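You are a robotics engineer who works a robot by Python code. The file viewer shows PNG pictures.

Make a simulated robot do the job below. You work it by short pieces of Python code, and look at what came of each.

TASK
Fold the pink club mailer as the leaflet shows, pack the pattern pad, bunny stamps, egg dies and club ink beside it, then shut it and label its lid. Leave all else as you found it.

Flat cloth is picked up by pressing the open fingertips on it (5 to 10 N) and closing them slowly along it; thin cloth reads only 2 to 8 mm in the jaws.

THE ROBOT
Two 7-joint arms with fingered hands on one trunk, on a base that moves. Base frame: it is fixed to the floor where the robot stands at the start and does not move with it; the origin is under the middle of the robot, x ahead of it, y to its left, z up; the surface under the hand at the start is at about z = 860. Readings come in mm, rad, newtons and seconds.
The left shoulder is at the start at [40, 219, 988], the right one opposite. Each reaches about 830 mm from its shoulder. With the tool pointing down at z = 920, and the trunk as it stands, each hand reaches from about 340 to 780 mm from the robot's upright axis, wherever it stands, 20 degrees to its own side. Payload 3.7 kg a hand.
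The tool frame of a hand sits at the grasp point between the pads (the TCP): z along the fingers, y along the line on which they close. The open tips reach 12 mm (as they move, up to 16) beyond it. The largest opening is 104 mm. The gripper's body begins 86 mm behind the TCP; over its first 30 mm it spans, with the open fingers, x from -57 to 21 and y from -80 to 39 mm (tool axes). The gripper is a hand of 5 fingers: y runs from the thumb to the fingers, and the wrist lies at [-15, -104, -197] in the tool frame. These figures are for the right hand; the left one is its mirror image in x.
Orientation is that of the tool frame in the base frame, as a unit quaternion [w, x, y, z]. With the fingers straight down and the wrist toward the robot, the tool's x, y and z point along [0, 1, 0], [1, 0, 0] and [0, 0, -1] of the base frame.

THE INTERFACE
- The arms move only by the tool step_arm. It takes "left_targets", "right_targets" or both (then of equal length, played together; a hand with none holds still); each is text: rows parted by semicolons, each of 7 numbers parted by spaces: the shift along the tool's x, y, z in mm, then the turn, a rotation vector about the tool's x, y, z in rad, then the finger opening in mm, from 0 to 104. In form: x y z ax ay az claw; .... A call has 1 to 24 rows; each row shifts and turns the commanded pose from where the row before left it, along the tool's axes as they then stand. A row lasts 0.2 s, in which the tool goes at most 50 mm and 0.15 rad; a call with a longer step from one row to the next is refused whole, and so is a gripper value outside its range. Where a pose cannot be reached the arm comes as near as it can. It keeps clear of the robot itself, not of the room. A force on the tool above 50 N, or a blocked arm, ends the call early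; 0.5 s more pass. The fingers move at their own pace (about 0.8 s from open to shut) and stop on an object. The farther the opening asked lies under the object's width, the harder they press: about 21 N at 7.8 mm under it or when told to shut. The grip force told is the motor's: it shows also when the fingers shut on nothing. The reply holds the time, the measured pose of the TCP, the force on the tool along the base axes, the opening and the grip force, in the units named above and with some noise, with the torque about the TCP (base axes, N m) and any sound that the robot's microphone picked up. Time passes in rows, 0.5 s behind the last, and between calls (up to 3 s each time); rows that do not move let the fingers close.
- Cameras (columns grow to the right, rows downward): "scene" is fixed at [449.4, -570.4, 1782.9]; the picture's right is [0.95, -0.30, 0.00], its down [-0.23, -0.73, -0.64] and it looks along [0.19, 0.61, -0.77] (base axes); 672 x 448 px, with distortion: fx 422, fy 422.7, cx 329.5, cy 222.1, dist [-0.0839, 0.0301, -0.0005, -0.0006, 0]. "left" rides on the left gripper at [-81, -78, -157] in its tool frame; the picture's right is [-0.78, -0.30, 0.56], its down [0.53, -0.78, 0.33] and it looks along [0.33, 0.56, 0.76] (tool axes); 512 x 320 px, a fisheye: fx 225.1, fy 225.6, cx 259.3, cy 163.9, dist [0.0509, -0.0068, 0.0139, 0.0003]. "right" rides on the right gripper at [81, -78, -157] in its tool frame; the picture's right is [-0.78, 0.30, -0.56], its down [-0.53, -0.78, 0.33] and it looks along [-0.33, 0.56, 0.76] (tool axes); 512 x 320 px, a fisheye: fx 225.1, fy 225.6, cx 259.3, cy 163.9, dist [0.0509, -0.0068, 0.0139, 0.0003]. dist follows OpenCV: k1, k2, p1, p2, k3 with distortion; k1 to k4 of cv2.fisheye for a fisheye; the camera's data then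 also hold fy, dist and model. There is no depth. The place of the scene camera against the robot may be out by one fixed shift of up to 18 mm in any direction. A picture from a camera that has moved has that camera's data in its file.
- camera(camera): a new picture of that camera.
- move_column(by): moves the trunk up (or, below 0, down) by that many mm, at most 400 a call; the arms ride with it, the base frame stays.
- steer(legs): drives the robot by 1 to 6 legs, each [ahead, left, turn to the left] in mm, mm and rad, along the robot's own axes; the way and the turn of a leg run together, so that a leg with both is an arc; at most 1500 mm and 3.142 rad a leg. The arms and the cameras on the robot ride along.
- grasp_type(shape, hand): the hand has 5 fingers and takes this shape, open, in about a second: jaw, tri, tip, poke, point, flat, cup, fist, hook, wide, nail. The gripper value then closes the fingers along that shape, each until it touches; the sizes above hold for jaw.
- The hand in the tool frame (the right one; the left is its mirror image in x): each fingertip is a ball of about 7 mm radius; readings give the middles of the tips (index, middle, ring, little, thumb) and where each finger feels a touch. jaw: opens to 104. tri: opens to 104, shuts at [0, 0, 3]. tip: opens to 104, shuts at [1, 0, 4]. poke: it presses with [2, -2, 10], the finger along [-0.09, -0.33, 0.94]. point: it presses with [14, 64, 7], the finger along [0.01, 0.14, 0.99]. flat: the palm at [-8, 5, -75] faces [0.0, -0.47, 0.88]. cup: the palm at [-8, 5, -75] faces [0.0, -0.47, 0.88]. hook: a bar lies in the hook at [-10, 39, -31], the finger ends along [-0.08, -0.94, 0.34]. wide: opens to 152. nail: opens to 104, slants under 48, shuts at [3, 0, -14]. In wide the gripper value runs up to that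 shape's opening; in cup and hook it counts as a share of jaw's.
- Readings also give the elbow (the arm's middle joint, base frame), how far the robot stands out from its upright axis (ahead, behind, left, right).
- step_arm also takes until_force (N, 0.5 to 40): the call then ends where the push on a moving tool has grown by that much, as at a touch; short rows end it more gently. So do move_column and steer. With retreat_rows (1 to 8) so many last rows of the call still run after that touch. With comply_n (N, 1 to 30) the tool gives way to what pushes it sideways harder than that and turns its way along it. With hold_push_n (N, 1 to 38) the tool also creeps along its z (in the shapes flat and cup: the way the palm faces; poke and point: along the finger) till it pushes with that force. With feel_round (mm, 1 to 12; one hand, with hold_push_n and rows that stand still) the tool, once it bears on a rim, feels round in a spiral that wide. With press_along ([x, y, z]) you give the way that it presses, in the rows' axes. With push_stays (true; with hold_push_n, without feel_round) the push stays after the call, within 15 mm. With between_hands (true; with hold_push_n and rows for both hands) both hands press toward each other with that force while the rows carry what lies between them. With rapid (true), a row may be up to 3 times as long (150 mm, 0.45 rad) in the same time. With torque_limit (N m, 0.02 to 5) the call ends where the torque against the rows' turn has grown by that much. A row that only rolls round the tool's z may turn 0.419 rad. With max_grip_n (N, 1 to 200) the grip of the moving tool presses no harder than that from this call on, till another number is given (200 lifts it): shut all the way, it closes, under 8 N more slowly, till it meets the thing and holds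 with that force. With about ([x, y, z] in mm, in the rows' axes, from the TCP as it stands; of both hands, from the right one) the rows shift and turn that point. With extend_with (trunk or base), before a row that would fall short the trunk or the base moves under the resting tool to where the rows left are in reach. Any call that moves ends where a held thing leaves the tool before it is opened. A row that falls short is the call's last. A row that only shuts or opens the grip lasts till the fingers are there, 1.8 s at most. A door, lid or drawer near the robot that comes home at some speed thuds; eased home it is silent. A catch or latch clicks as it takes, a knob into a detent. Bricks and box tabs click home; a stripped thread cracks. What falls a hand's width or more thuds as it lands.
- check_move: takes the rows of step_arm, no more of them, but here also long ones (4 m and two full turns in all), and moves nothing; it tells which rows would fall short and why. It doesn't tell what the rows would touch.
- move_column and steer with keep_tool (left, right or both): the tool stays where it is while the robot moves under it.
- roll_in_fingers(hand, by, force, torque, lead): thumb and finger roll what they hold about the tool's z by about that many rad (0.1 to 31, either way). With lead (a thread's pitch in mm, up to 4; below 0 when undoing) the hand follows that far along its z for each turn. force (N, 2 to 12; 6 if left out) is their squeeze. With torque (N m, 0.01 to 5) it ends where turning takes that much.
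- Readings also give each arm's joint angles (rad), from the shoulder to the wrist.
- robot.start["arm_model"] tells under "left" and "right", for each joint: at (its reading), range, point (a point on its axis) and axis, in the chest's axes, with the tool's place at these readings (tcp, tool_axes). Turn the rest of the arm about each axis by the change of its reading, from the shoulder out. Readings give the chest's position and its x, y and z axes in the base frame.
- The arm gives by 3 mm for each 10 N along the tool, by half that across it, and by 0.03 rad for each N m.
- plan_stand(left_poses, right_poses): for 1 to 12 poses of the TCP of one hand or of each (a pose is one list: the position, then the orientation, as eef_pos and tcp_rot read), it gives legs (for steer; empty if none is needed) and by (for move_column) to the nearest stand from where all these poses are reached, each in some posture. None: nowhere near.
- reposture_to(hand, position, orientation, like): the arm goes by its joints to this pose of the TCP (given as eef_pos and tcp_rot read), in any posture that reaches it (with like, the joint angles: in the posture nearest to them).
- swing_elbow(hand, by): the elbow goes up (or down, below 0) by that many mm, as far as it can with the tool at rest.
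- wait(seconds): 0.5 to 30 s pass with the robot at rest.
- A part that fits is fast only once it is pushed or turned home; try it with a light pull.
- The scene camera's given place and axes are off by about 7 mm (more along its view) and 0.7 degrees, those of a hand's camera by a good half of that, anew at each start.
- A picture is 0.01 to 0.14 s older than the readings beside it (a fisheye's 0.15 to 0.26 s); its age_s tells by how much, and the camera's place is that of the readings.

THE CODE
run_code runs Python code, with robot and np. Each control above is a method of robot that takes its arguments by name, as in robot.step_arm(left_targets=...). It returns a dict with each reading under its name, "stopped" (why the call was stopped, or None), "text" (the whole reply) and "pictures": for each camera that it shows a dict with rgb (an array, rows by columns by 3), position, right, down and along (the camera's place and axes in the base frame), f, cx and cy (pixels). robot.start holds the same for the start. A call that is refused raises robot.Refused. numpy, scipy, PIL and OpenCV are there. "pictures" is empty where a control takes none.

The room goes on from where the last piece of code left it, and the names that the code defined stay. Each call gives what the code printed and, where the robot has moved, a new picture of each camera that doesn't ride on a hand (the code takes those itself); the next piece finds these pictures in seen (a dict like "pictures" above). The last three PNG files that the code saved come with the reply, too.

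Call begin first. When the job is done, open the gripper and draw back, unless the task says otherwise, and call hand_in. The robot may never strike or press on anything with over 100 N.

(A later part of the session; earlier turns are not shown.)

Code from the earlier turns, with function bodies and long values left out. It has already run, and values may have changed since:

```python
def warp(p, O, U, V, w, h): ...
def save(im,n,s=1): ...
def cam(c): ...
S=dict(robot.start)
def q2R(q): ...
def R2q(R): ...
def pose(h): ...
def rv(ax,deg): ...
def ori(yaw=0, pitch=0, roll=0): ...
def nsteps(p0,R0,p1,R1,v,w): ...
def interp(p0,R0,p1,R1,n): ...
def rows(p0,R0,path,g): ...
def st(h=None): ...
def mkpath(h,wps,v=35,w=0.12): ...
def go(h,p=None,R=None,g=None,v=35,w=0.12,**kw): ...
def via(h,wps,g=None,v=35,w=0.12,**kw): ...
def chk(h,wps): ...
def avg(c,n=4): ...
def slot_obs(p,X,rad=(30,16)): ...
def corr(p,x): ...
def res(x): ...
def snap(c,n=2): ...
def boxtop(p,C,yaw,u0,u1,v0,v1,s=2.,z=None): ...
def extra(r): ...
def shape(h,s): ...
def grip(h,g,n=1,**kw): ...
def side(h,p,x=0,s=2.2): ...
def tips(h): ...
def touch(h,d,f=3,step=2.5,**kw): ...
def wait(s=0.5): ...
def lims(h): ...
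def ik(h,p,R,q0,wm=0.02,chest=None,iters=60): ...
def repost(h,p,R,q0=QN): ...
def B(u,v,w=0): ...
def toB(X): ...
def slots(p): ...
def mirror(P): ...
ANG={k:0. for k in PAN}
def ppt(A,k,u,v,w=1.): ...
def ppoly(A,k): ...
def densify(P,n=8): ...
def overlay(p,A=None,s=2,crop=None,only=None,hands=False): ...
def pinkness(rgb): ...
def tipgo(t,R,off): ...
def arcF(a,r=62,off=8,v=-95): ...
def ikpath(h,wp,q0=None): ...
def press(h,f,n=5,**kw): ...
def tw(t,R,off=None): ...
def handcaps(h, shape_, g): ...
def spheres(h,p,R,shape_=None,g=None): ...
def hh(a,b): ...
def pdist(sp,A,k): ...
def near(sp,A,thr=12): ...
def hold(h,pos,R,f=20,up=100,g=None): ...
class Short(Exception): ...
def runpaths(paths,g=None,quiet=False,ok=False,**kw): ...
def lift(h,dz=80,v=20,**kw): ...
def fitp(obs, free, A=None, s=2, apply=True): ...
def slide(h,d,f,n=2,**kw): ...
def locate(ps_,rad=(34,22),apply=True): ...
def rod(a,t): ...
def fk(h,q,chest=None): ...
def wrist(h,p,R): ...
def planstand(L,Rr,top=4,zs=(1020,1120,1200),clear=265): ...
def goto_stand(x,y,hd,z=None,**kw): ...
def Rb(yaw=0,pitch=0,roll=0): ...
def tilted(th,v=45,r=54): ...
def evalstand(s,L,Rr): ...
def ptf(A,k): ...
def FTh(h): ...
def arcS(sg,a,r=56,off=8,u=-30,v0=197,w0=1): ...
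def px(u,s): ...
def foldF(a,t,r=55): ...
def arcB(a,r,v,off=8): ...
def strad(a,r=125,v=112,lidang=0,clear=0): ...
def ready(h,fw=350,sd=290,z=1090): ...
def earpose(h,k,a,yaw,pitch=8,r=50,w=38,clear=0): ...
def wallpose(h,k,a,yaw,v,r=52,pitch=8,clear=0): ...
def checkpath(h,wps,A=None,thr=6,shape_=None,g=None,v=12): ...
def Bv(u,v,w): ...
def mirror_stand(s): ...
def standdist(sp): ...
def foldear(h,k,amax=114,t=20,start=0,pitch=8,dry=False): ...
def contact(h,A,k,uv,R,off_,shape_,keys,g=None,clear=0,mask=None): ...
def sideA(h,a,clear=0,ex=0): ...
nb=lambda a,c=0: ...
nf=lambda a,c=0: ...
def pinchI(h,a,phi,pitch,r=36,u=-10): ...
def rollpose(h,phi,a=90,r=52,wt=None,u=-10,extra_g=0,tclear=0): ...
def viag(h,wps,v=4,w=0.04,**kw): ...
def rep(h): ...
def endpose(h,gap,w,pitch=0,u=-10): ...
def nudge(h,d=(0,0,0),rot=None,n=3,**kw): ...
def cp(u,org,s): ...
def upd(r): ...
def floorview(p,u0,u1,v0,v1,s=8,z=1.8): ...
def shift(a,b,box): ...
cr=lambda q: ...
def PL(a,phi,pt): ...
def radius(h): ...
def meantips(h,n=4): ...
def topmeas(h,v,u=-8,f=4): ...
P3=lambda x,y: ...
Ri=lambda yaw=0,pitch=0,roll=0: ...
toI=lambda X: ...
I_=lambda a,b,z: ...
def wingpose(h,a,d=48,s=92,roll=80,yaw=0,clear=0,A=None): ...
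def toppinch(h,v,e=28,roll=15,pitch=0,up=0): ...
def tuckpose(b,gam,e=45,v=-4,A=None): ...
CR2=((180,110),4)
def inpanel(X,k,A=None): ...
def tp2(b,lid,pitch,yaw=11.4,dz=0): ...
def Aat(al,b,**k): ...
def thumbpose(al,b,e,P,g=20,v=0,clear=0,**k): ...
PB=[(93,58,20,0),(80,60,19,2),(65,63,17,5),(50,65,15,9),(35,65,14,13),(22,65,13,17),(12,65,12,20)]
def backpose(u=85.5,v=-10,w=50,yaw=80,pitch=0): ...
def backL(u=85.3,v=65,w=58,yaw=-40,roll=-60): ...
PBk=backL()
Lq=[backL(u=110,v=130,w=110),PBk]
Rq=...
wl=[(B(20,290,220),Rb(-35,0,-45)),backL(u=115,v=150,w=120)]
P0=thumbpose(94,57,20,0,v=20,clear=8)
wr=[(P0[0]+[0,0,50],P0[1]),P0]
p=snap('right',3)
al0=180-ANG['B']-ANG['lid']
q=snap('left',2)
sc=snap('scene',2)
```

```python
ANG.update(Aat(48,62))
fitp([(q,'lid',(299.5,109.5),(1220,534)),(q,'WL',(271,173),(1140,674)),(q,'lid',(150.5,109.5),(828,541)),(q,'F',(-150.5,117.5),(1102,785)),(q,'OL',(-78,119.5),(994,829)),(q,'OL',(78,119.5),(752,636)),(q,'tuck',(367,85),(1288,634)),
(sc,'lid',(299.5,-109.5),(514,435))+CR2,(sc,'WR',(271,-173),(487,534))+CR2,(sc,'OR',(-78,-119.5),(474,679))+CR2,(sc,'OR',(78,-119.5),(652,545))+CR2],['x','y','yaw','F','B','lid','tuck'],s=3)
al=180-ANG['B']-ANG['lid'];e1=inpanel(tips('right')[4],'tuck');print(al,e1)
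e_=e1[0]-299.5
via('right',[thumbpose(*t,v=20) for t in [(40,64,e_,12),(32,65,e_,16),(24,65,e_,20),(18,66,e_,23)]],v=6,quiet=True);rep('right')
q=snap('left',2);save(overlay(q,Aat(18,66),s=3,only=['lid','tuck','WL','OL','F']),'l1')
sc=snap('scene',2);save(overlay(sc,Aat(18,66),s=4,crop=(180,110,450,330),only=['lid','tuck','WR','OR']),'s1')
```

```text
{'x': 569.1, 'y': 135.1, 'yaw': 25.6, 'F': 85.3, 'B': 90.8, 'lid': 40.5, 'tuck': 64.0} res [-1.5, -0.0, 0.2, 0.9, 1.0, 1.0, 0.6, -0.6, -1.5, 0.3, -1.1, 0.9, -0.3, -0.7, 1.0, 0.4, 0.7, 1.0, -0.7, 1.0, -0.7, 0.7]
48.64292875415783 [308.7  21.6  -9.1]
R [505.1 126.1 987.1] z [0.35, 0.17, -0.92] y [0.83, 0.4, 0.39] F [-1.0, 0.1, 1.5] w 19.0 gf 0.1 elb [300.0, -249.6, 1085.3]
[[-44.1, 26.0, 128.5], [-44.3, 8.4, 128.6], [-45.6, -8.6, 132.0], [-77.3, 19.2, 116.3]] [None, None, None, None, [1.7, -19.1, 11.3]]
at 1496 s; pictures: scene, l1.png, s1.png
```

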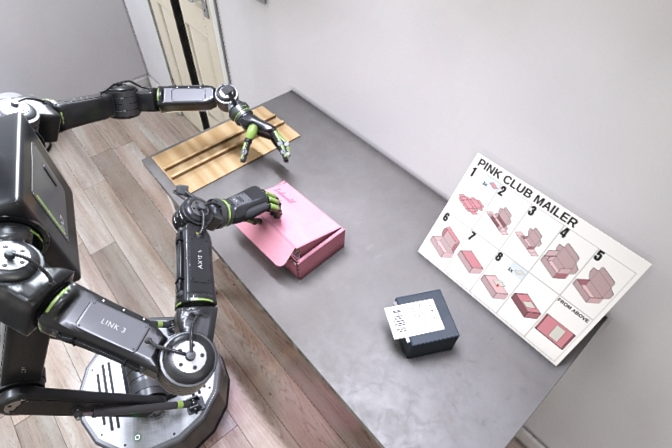

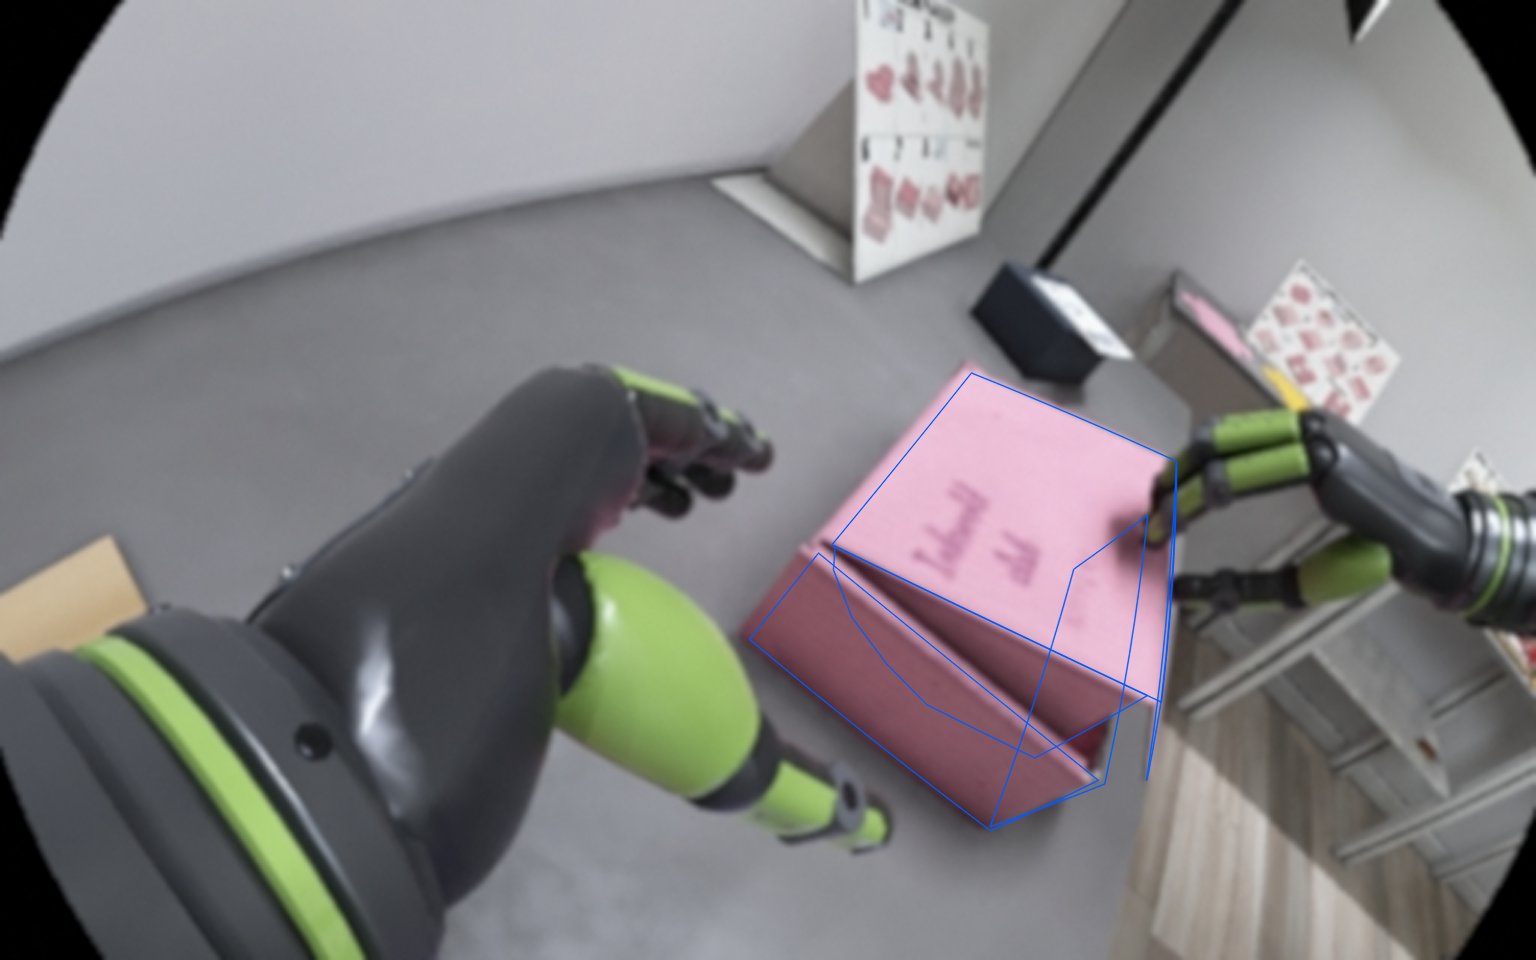

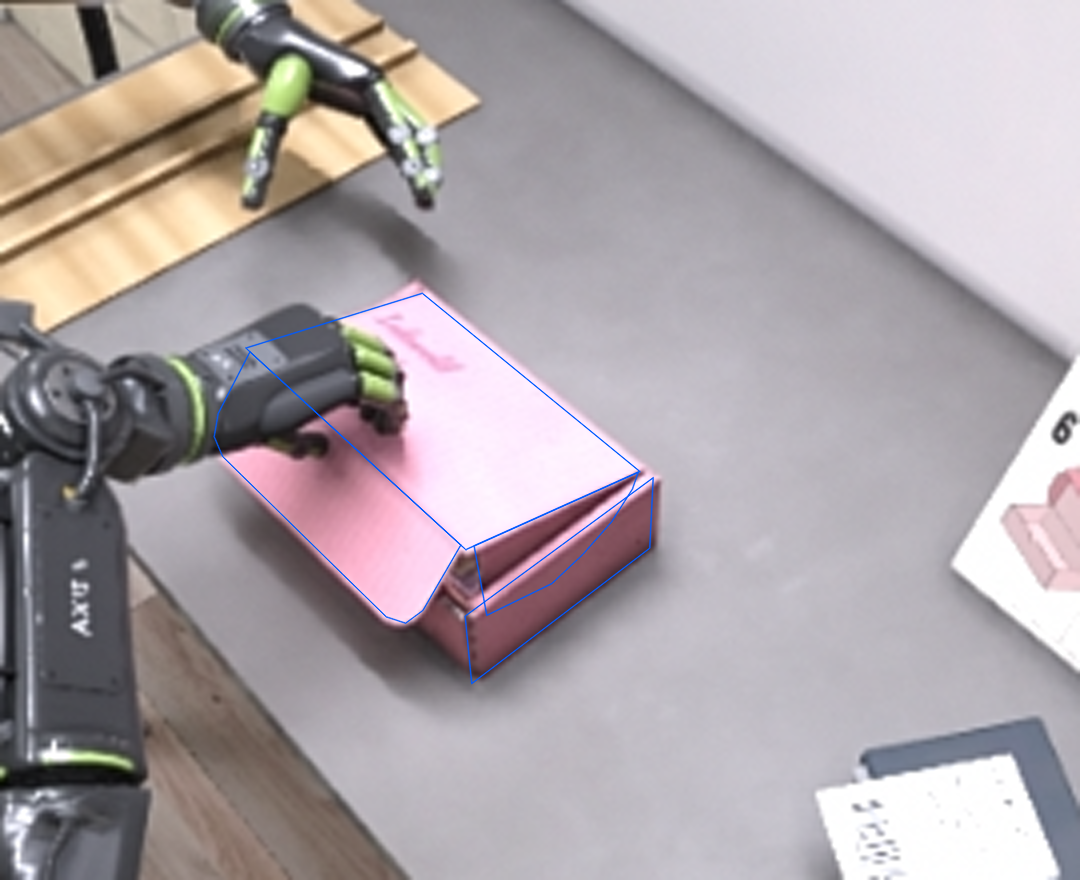

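```python
wait(16)
via('right',[thumbpose(*t,v=20) for t in [(24,65,e_,20),(32,64,e_,16),(40,63,e_,12),(48,62,e_,9)]],v=6,quiet=True);rep('right')
pr,Rr=pose('right');go('right',pr+Bv(-25,0,25),Rr,v=10,quiet=True)
wl=[backL(u=112,v=75,w=62)];checkpath('left',wl,A=Aat(38,62));via('left',wl,v=15,quiet=True);rep('left')
q=snap('left',3);p=snap('right',3);sc=snap('scene',3)
A=Aat(38,62);ks=['lid','tuck','OL','F']
save(overlay(q,A,s=3,only=ks),'l1');save(overlay(p,A,s=3,only=ks),'r1');save(overlay(sc,A,s=4,crop=(180,110,450,330),only=['lid','tuck','WR','OR']),'s1')
```

```text
R [ 545.6  145.8 1056.7] z [0.15, 0.06, -0.99] y [0.89, 0.43, 0.16] F [0.0, -0.2, 0.5] w 19.8 gf 0.0 elb [354.2, -198.3, 1148.2]
[[1.1, 26.3, 193.9], [1.0, 8.7, 194.0], [0.5, -8.3, 197.6], [-34.3, 19.3, 189.2]] None
  path: hands 193.5 {}
L [579.8 271.8 918.8] z [-0.22, -0.84, -0.5] y [0.97, -0.25, -0.0] F [-1.1, 0.5, -0.2] w 95.6 gf 0.0 elb [236.3, 505.7, 1066.2]
[[109.4, 77.6, 61.1], [115.1, 82.6, 45.7], [123.8, 90.6, 33.6], [22.4, 156.4, 57.6]] None
at 1521 s; pictures: scene, l1.png, r1.png, s1.png
```

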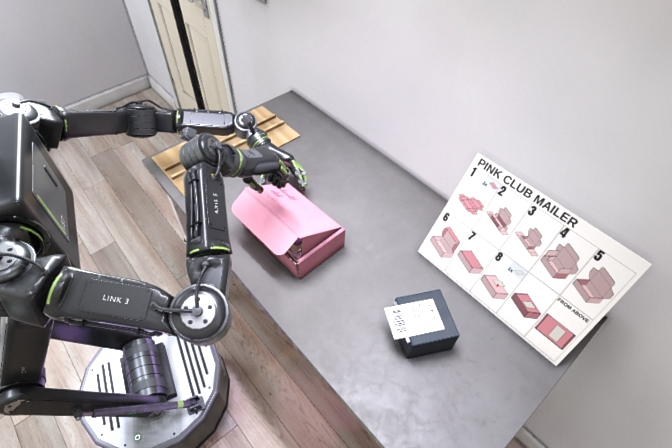

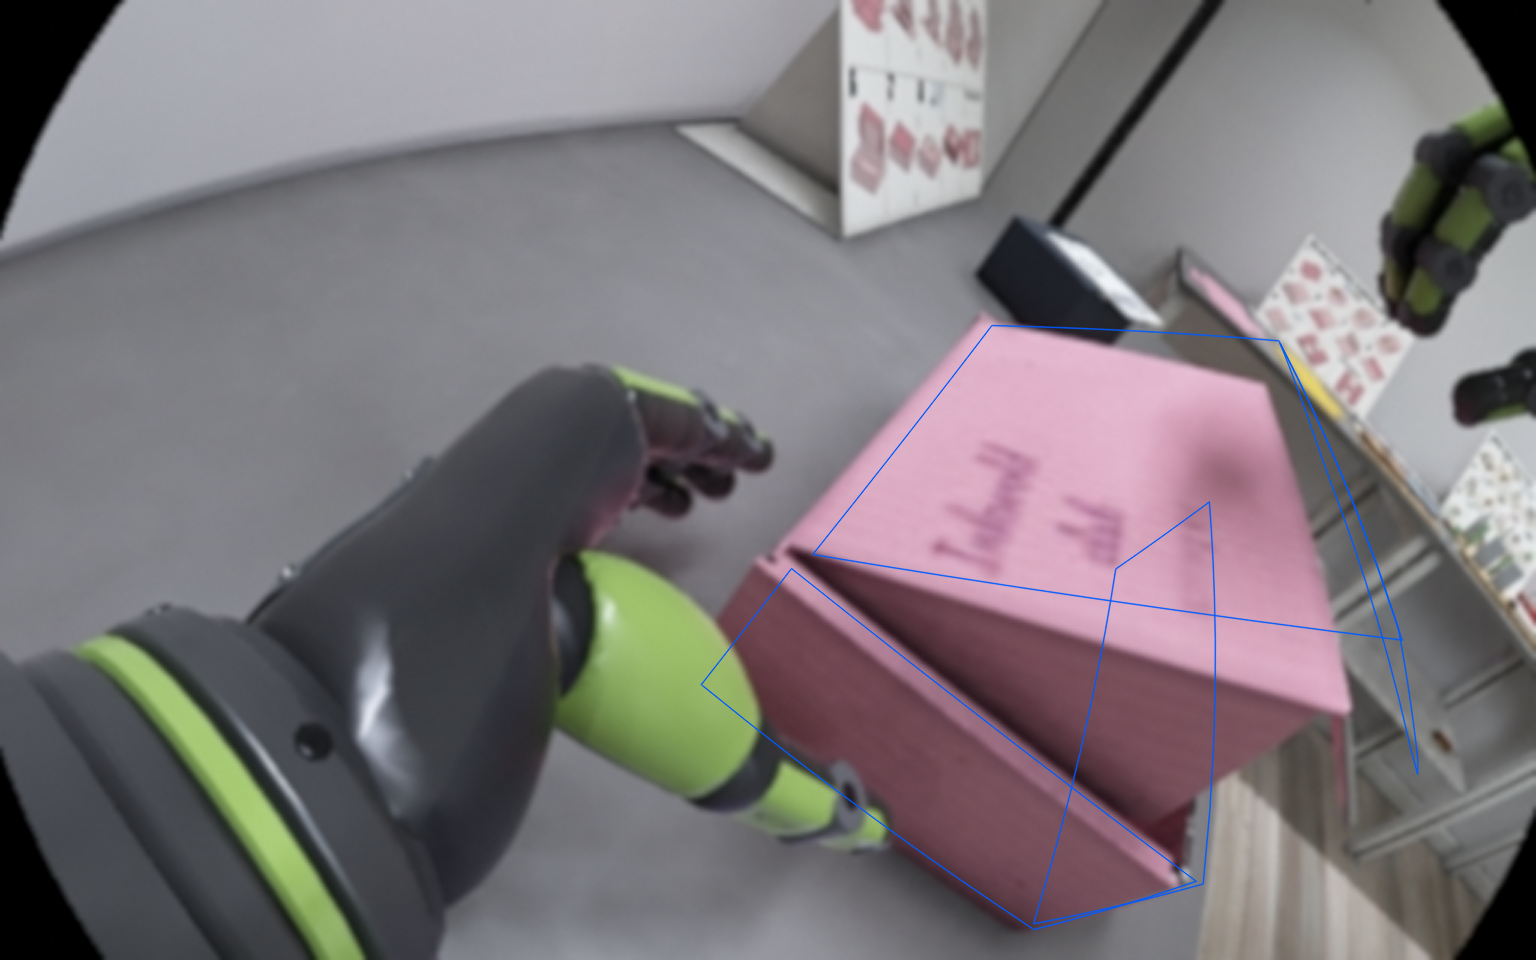

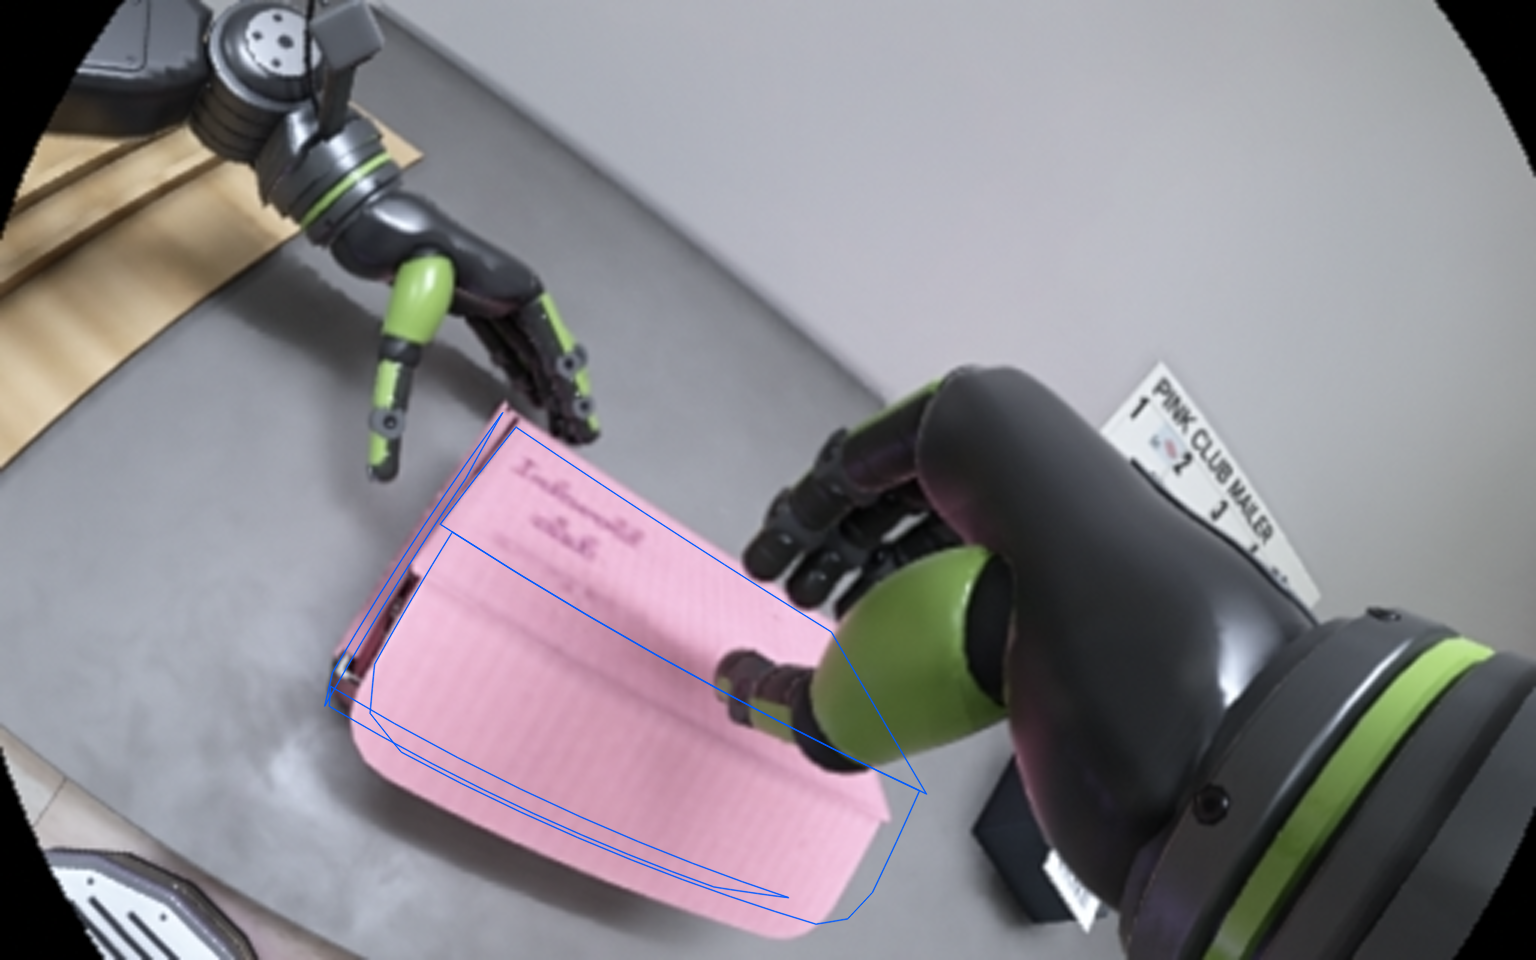

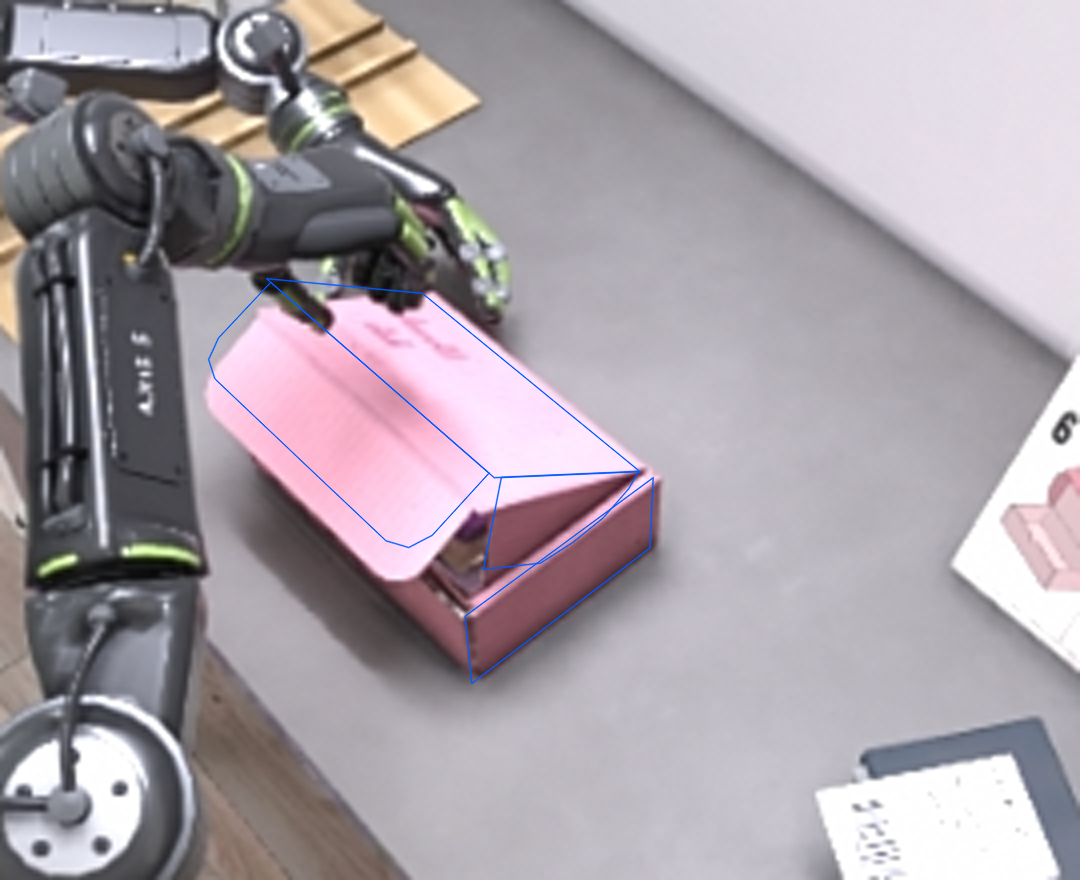

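```python
ANG.update(Aat(28,60))
fitp([(q,'lid',(299.5,109.5),(1347,712)),(q,'lid',(299.5,-109.5),(1265,387)),(q,'lid',(150.5,109.5),(790,549)),(q,'F',(-150.5,117.5),(1186,882)),(q,'OL',(-78,194),(1172,882)),(q,'OL',(-78,119.5),(1022,928)),(q,'tuck',(367,85),(1352,818)),
(p,'lid',(299.5,109.5),(413,573)),(p,'lid',(299.5,-109.5),(889,819)),(p,'tuck',((367,85),(367,-85)),(560,857)),(p,'F',(-150.5,117.5),(338,665)),(p,'lid',(150.5,109.5),(520,420)),
(sc,'lid',(299.5,-109.5),(478,511))+CR2,(sc,'lid',(299.5,109.5),(261,311))+CR2,(sc,'OR',(-78,-119.5),(476,678))+CR2,(sc,'OR',(78,-119.5),(657,543))+CR2],['x','y','yaw','F','B','lid','tuck'],s=3)
al=180-ANG['B']-ANG['lid'];print(al)
def tipinfo(A):
    return toB(ppt(A,'tuck',367,0))[[0,2]].round(1),toB(ppt(A,'F',-150.5,0))[[0,2]].round(1)
for al_,b in [(al,60),(al,80),(al,90),(al,100),(26,100),(24,100),(22,100),(20,98)]: print(al_,b,tipinfo(Aat(al_,b)),tipinfo(Aat(al_,b,B=90))[0])
save(overlay(q,s=3,only=ks),'l1');save(overlay(p,s=3,only=ks),'r1')
```

```text
{'x': 574.0, 'y': 140.0, 'yaw': 25.2, 'F': 86.0, 'B': 92.6, 'lid': 59.3, 'tuck': 56.9} res [-0.0, 1.1, -0.3, -0.1, 1.6, -1.0, -0.1, -0.8, 2.6, -1.4, -1.5, -0.5, -1.1, -4.7, -2.2, -2.3, -2.2, 0.7, -1.9, -1.4, -0.2, -0.9, -0.5, 0.0, -0.7, -1.0, -0.9, -0.2, -0.7, -0.9, -0.3]
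28.091803752116675
28.091803752116675 60 (array([-115.1,  108.9]), array([-82.2,  74.3])) [-111.7  109. ]
28.091803752116675 80 (array([-99.4,  91.5]), array([-82.2,  74.3])) [-96.1  91.5]
28.091803752116675 90 (array([-89.6,  85. ]), array([-82.2,  74.3])) [-86.2  85.1]
28.091803752116675 100 (array([-78.7,  80.4]), array([-82.2,  74.3])) [-75.4  80.5]
26 100 (array([-78.9,  74.9]), array([-82.2,  74.3])) [-75.5  74.9]
24 100 (array([-78.8,  69.5]), array([-82.2,  74.3])) [-75.4  69.6]
22 100 (array([-78.5,  64.2]), array([-82.2,  74.3])) [-75.2  64.3]
20 98 (array([-80.4,  59.4]), array([-82.2,  74.3])) [-77.   59.4]
at 1521 s; pictures: l1.png, r1.png
```

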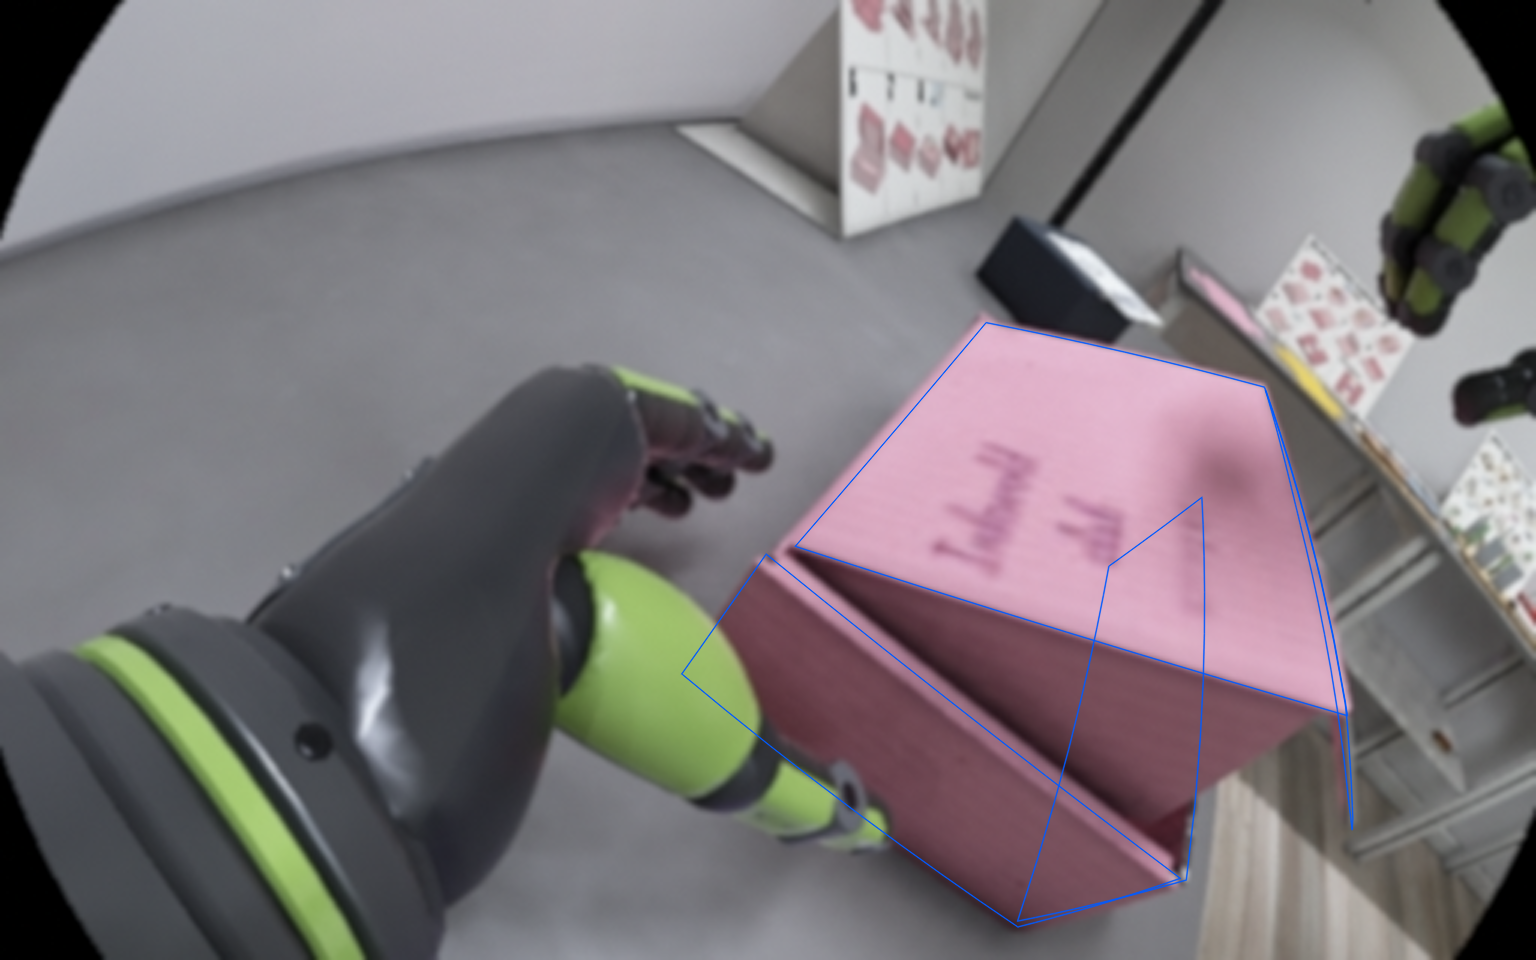

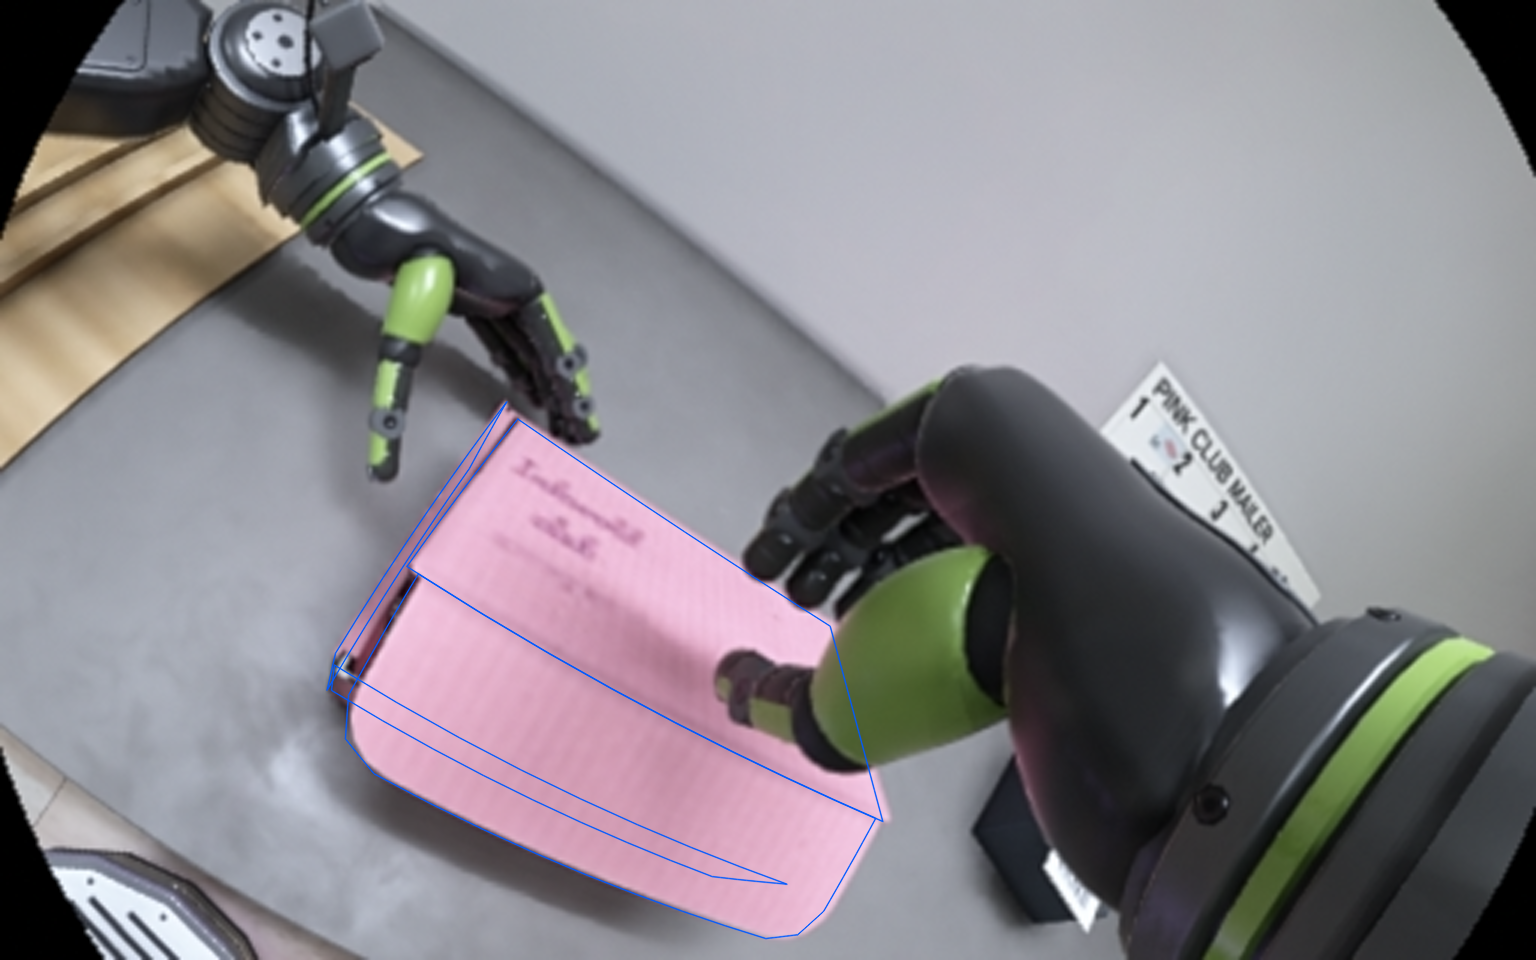

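```python
ANG['B']=91.5;ANG['lid']=180-28.1-91.5
go('left',*backL(u=92,v=62,w=60),v=6,quiet=True)
for u in np.arange(90,79,-1.5):
    go('left',*backL(u=u,v=62,w=60),v=2,quiet=True)
    if S.get('left_touch'): break
rep('left');print(u)
G=48
def cup(al,b,e=42,gap=3,v=45,clear=0):
    A=Aat(al,b);best=None
    for P in np.arange(-10,55,1.):
        p_,R_=thumbpose(al,b,e,P,g=G,v=v,clear=clear);sp=spheres('right',p_,R_,'jaw',G);m=sp[2][:,1]>15;spf=(sp[0][m],sp[1][m],sp[2][m])
        if min(pdist(spf,A,k)[0] for k in('lid','tuck'))>=gap and (inpanel(spf[0],'lid',A)[:,2].max()<0): return p_,R_,P
spL=spheres('left',*pose('left'))
for t in [(28,57),(29,70),(30,85),(30,101),(26,102),(21,101)]:
    c=cup(*t);sp=spheres('right',c[0],c[1],'jaw',G);print(t,c[2],toB(c[0]).round(),near(sp,Aat(*t)),hh(sp,spL),inpanel(c[0]+c[1]@[6,G/2+7.3,3.5],'lid',Aat(*t)).round())
```

```text
L [567.4 253.2 917.2] z [-0.22, -0.83, -0.5] y [0.97, -0.25, -0.01] F [0.0, 1.0, 0.1] w 95.6 gf 0.1 elb [229.2, 515.0, 1063.8]
[[84.0, 62.6, 58.7], [88.6, 69.3, 44.0], [97.2, 77.4, 31.9], [-4.3, 143.1, 56.2]] [[-8.1, 54.3, 5.9], None, None, None, None]
84.0
(28, 57) 15.0 [-67.  45. 142.] lid 3@[-11, 31, 4]; tuck -1@[0, -32, 3] | low 123 118.0 [282.  51. -10.]
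(29, 70) 22.0 [-64.  45. 139.] lid 3@[-11, 31, 4]; tuck -1@[0, -32, 3] | low 118 118.4 [281.  51. -11.]
(30, 85) 28.0 [-58.  45. 136.] lid 4@[-11, 31, 4]; tuck -1@[0, -32, 3] | low 112 117.4 [277.  51. -11.]
(30, 101) 30.0 [-49.  45. 130.] lid 3@[-11, 31, 4]; tuck -1@[0, -32, 3] | low 104 112.4 [267.  51. -10.]
(26, 102) 34.0 [-52.  45. 121.] lid 3@[6, 31, 4]; tuck -1@[0, -32, 3] | low 94 108.2 [266.  51. -10.]
(21, 101) 39.0 [-56.  45. 110.] F 6@[0, -32, 3]; lid 3@[-11, 31, 4]; tuck -1@[0, -32, 3] | low 80 103.8 [267.  51. -10.]
at 1528 s; pictures: scene
```

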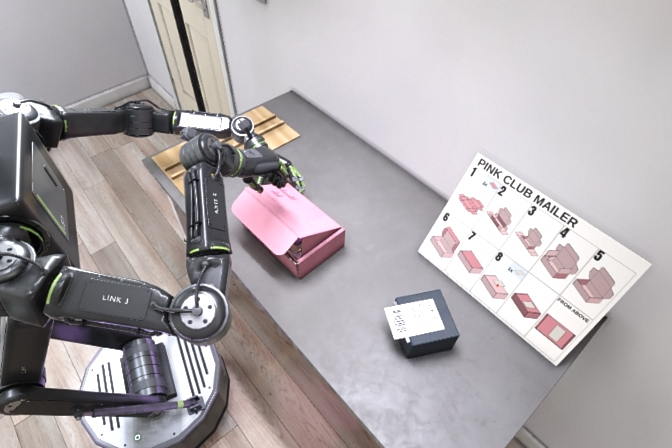

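```python
C_=lambda al,b,**k: cup(al,b,gap=5,v=57,**k)[:2]
grip('right',G,2)
via('right',[C_(28,57,clear=25),C_(28,57,clear=3)],v=10,quiet=True)
via('right',[C_(*t) for t in [(28.3,58),(29,66),(29.5,75),(30,85),(30,94),(30,102)]],v=5,w=0.06,quiet=True);rep('right');rep('left')
q=snap('left',1);p=snap('right',1);sc=snap('scene',1)
A=Aat(30,102)
save(overlay(q,A,s=3,only=ks),'l1');save(overlay(p,A,s=3,only=ks),'r1');save(overlay(sc,A,s=5,crop=(220,150,380,300),only=['lid','tuck','OR']),'s1')
```

```text
R [503.9 171.  991.8] z [0.5, 0.24, -0.83] y [0.75, 0.35, 0.56] F [-4.8, -2.1, 2.1] w 48.6 gf 0.0 elb [307.2, -218.1, 1067.9]
[[-23.3, 63.9, 143.7], [-22.1, 48.0, 143.9], [-24.4, 30.2, 146.3], [-76.8, 57.8, 109.4]] [None, None, None, None, [2.5, -37.2, 11.6]]
L [568.5 253.1 918. ] z [-0.22, -0.84, -0.5] y [0.97, -0.25, -0.01] F [3.7, 0.7, -1.4] w 95.6 gf 0.1 elb [227.1, 513.8, 1062.3]
[[87.8, 61.8, 61.3], [89.7, 68.9, 44.8], [98.3, 77.1, 32.8], [-3.4, 142.3, 56.9]] [[-6.7, 57.6, 4.3], None, None, None, None]
at 1538 s; pictures: scene, l1.png, r1.png, s1.png
```

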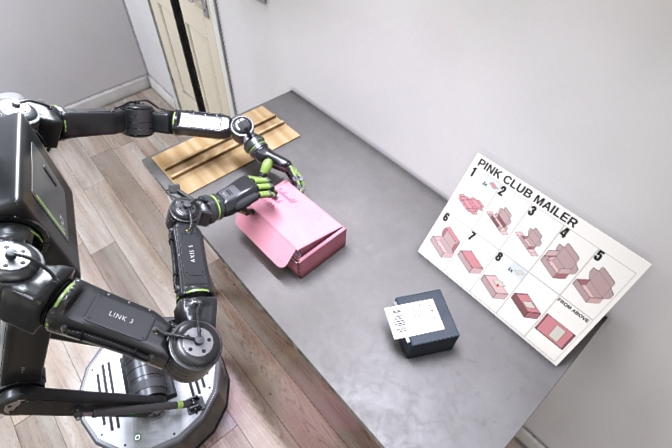

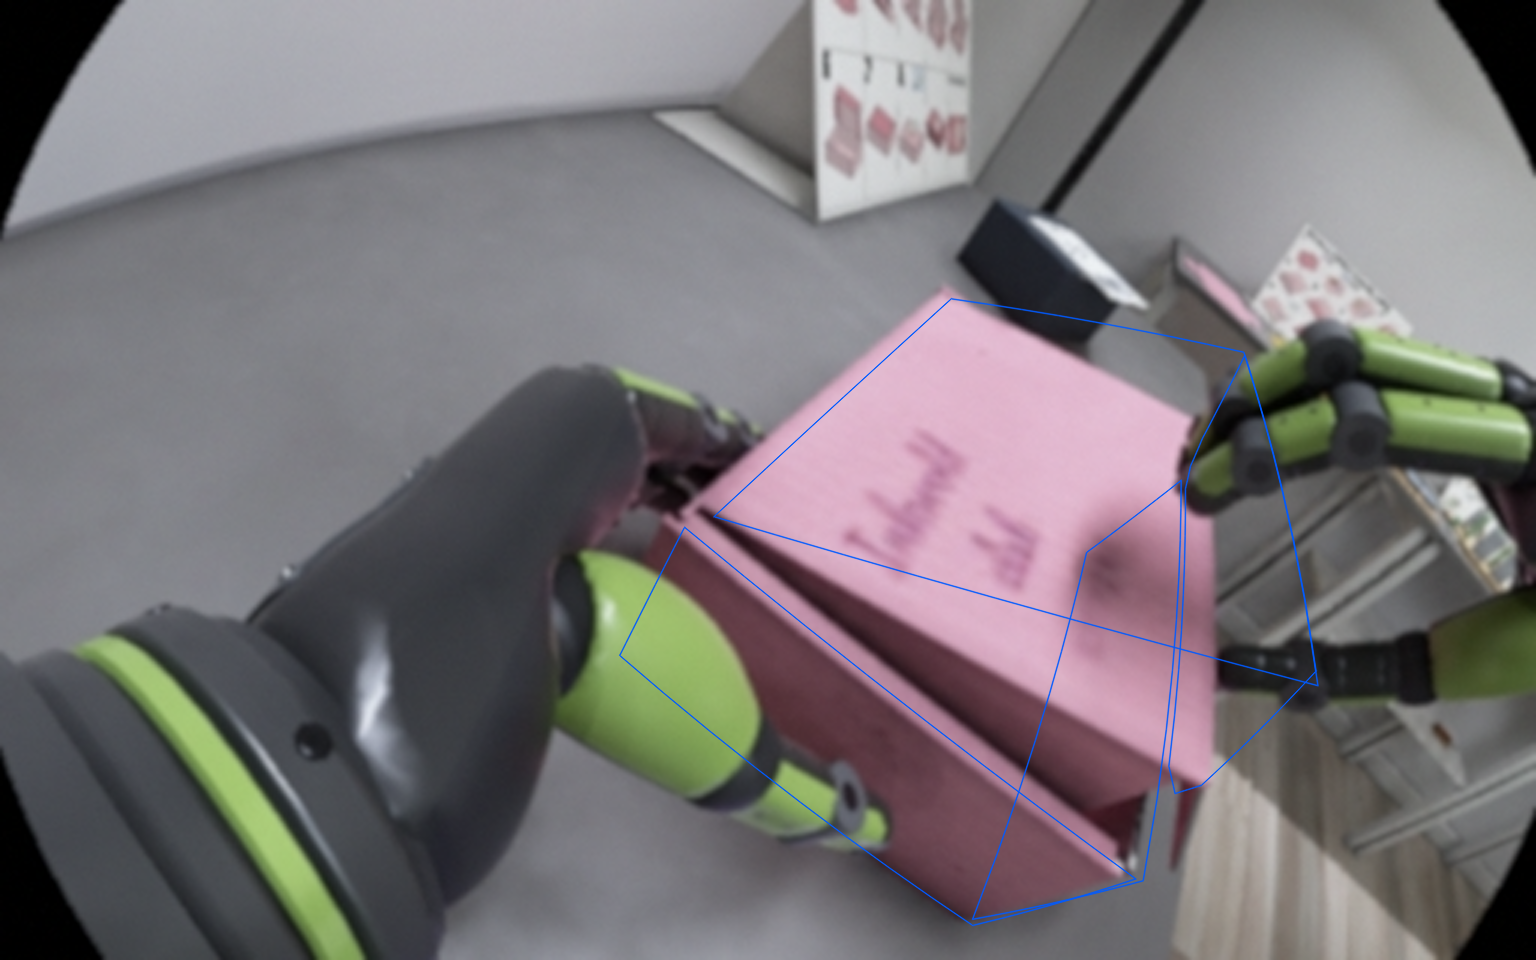

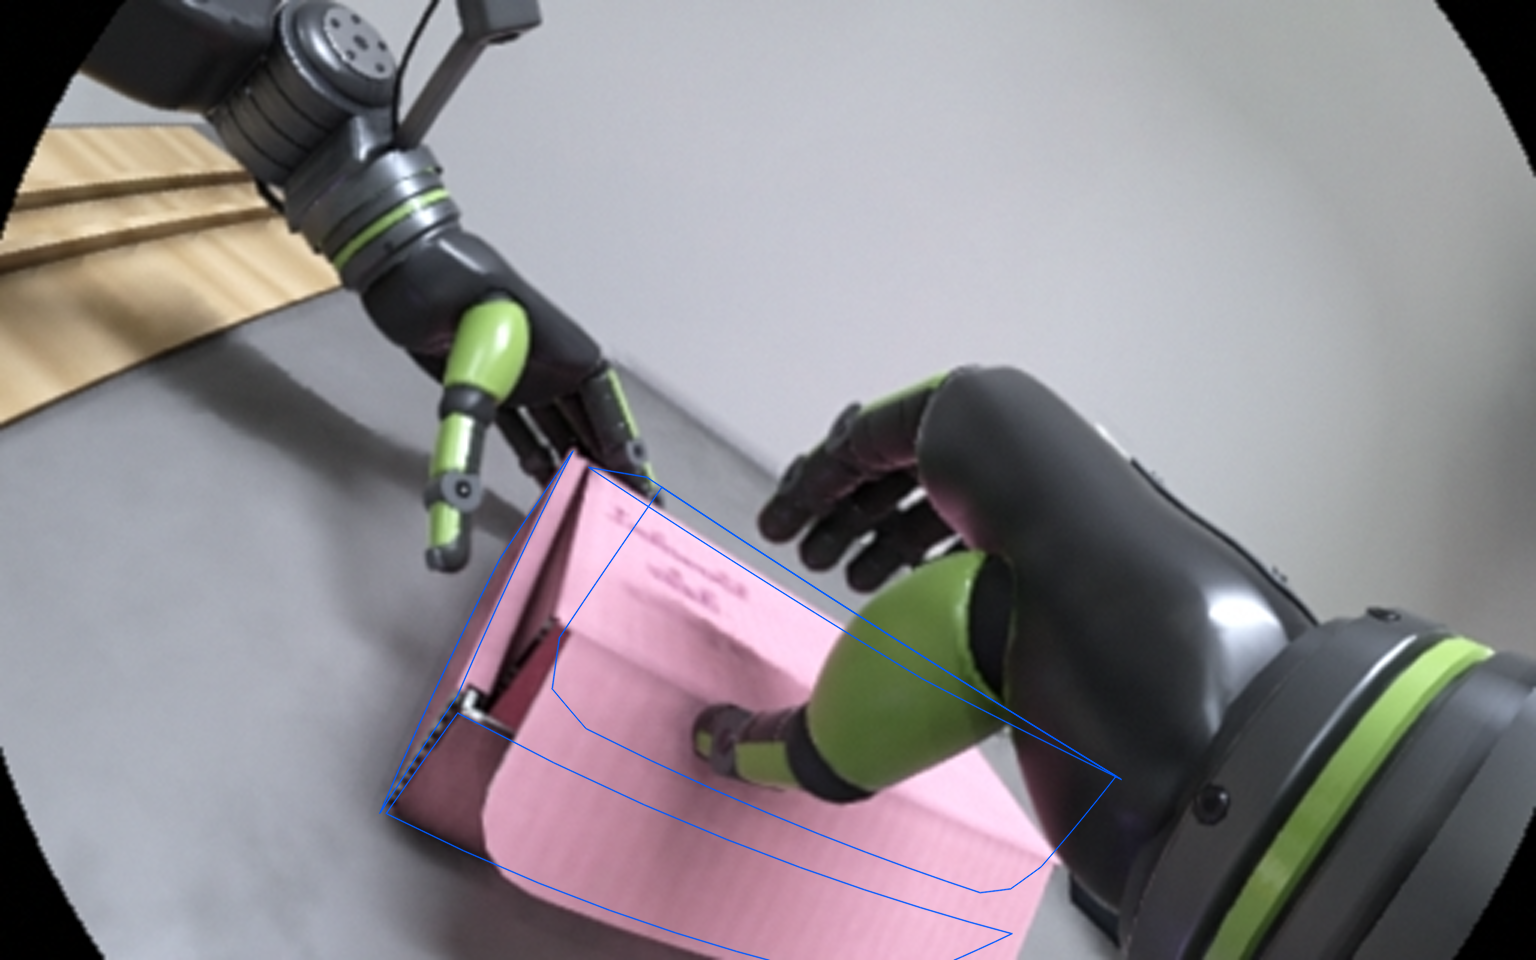

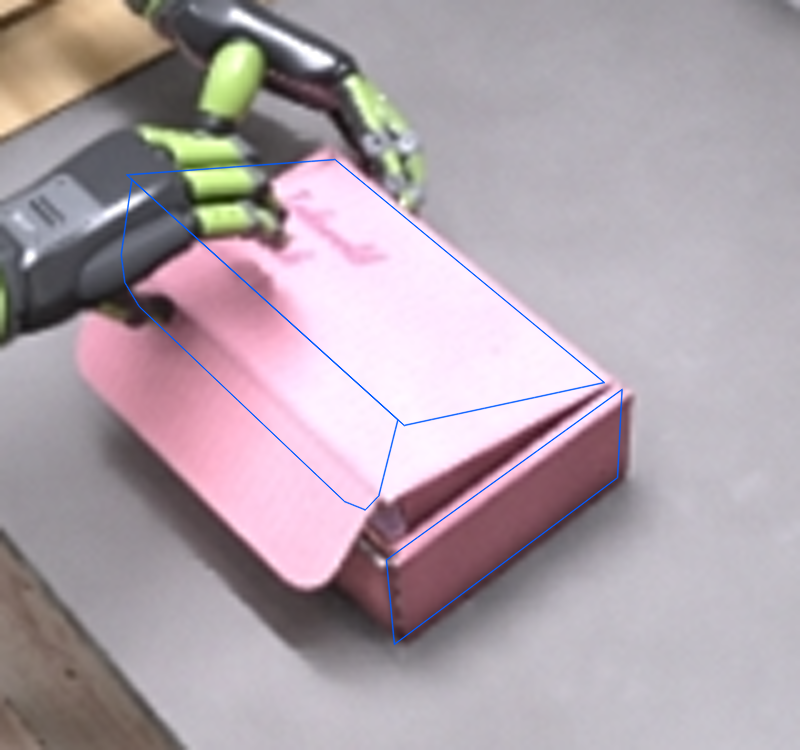

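```python
pr,Rr=pose('right')
via('right',[(pr+Bv(-18,0,12),Rr),(pr+Bv(-60,-30,50),Rr)],v=10,quiet=True)
shape('right','tri');grip('right',70,2);print(S['right_fingertips'])
q=snap('left',2);p=snap('right',2);sc=snap('scene',2)
A=Aat(25,58)
save(overlay(q,A,s=3,only=ks),'l1');save(overlay(p,A,s=3,only=ks),'r1');save(overlay(sc,A,s=5,crop=(220,150,380,300),only=['lid','tuck','OR']),'s1')
```

```text
[[8.1, 41.9, 3.8], [-8.4, 42.0, 3.8], [-25.0, -7.3, -54.6], [-35.9, -7.8, -62.0], [0.3, -41.9, 3.0]]
at 1545 s; pictures: scene, l1.png, r1.png, s1.png
```

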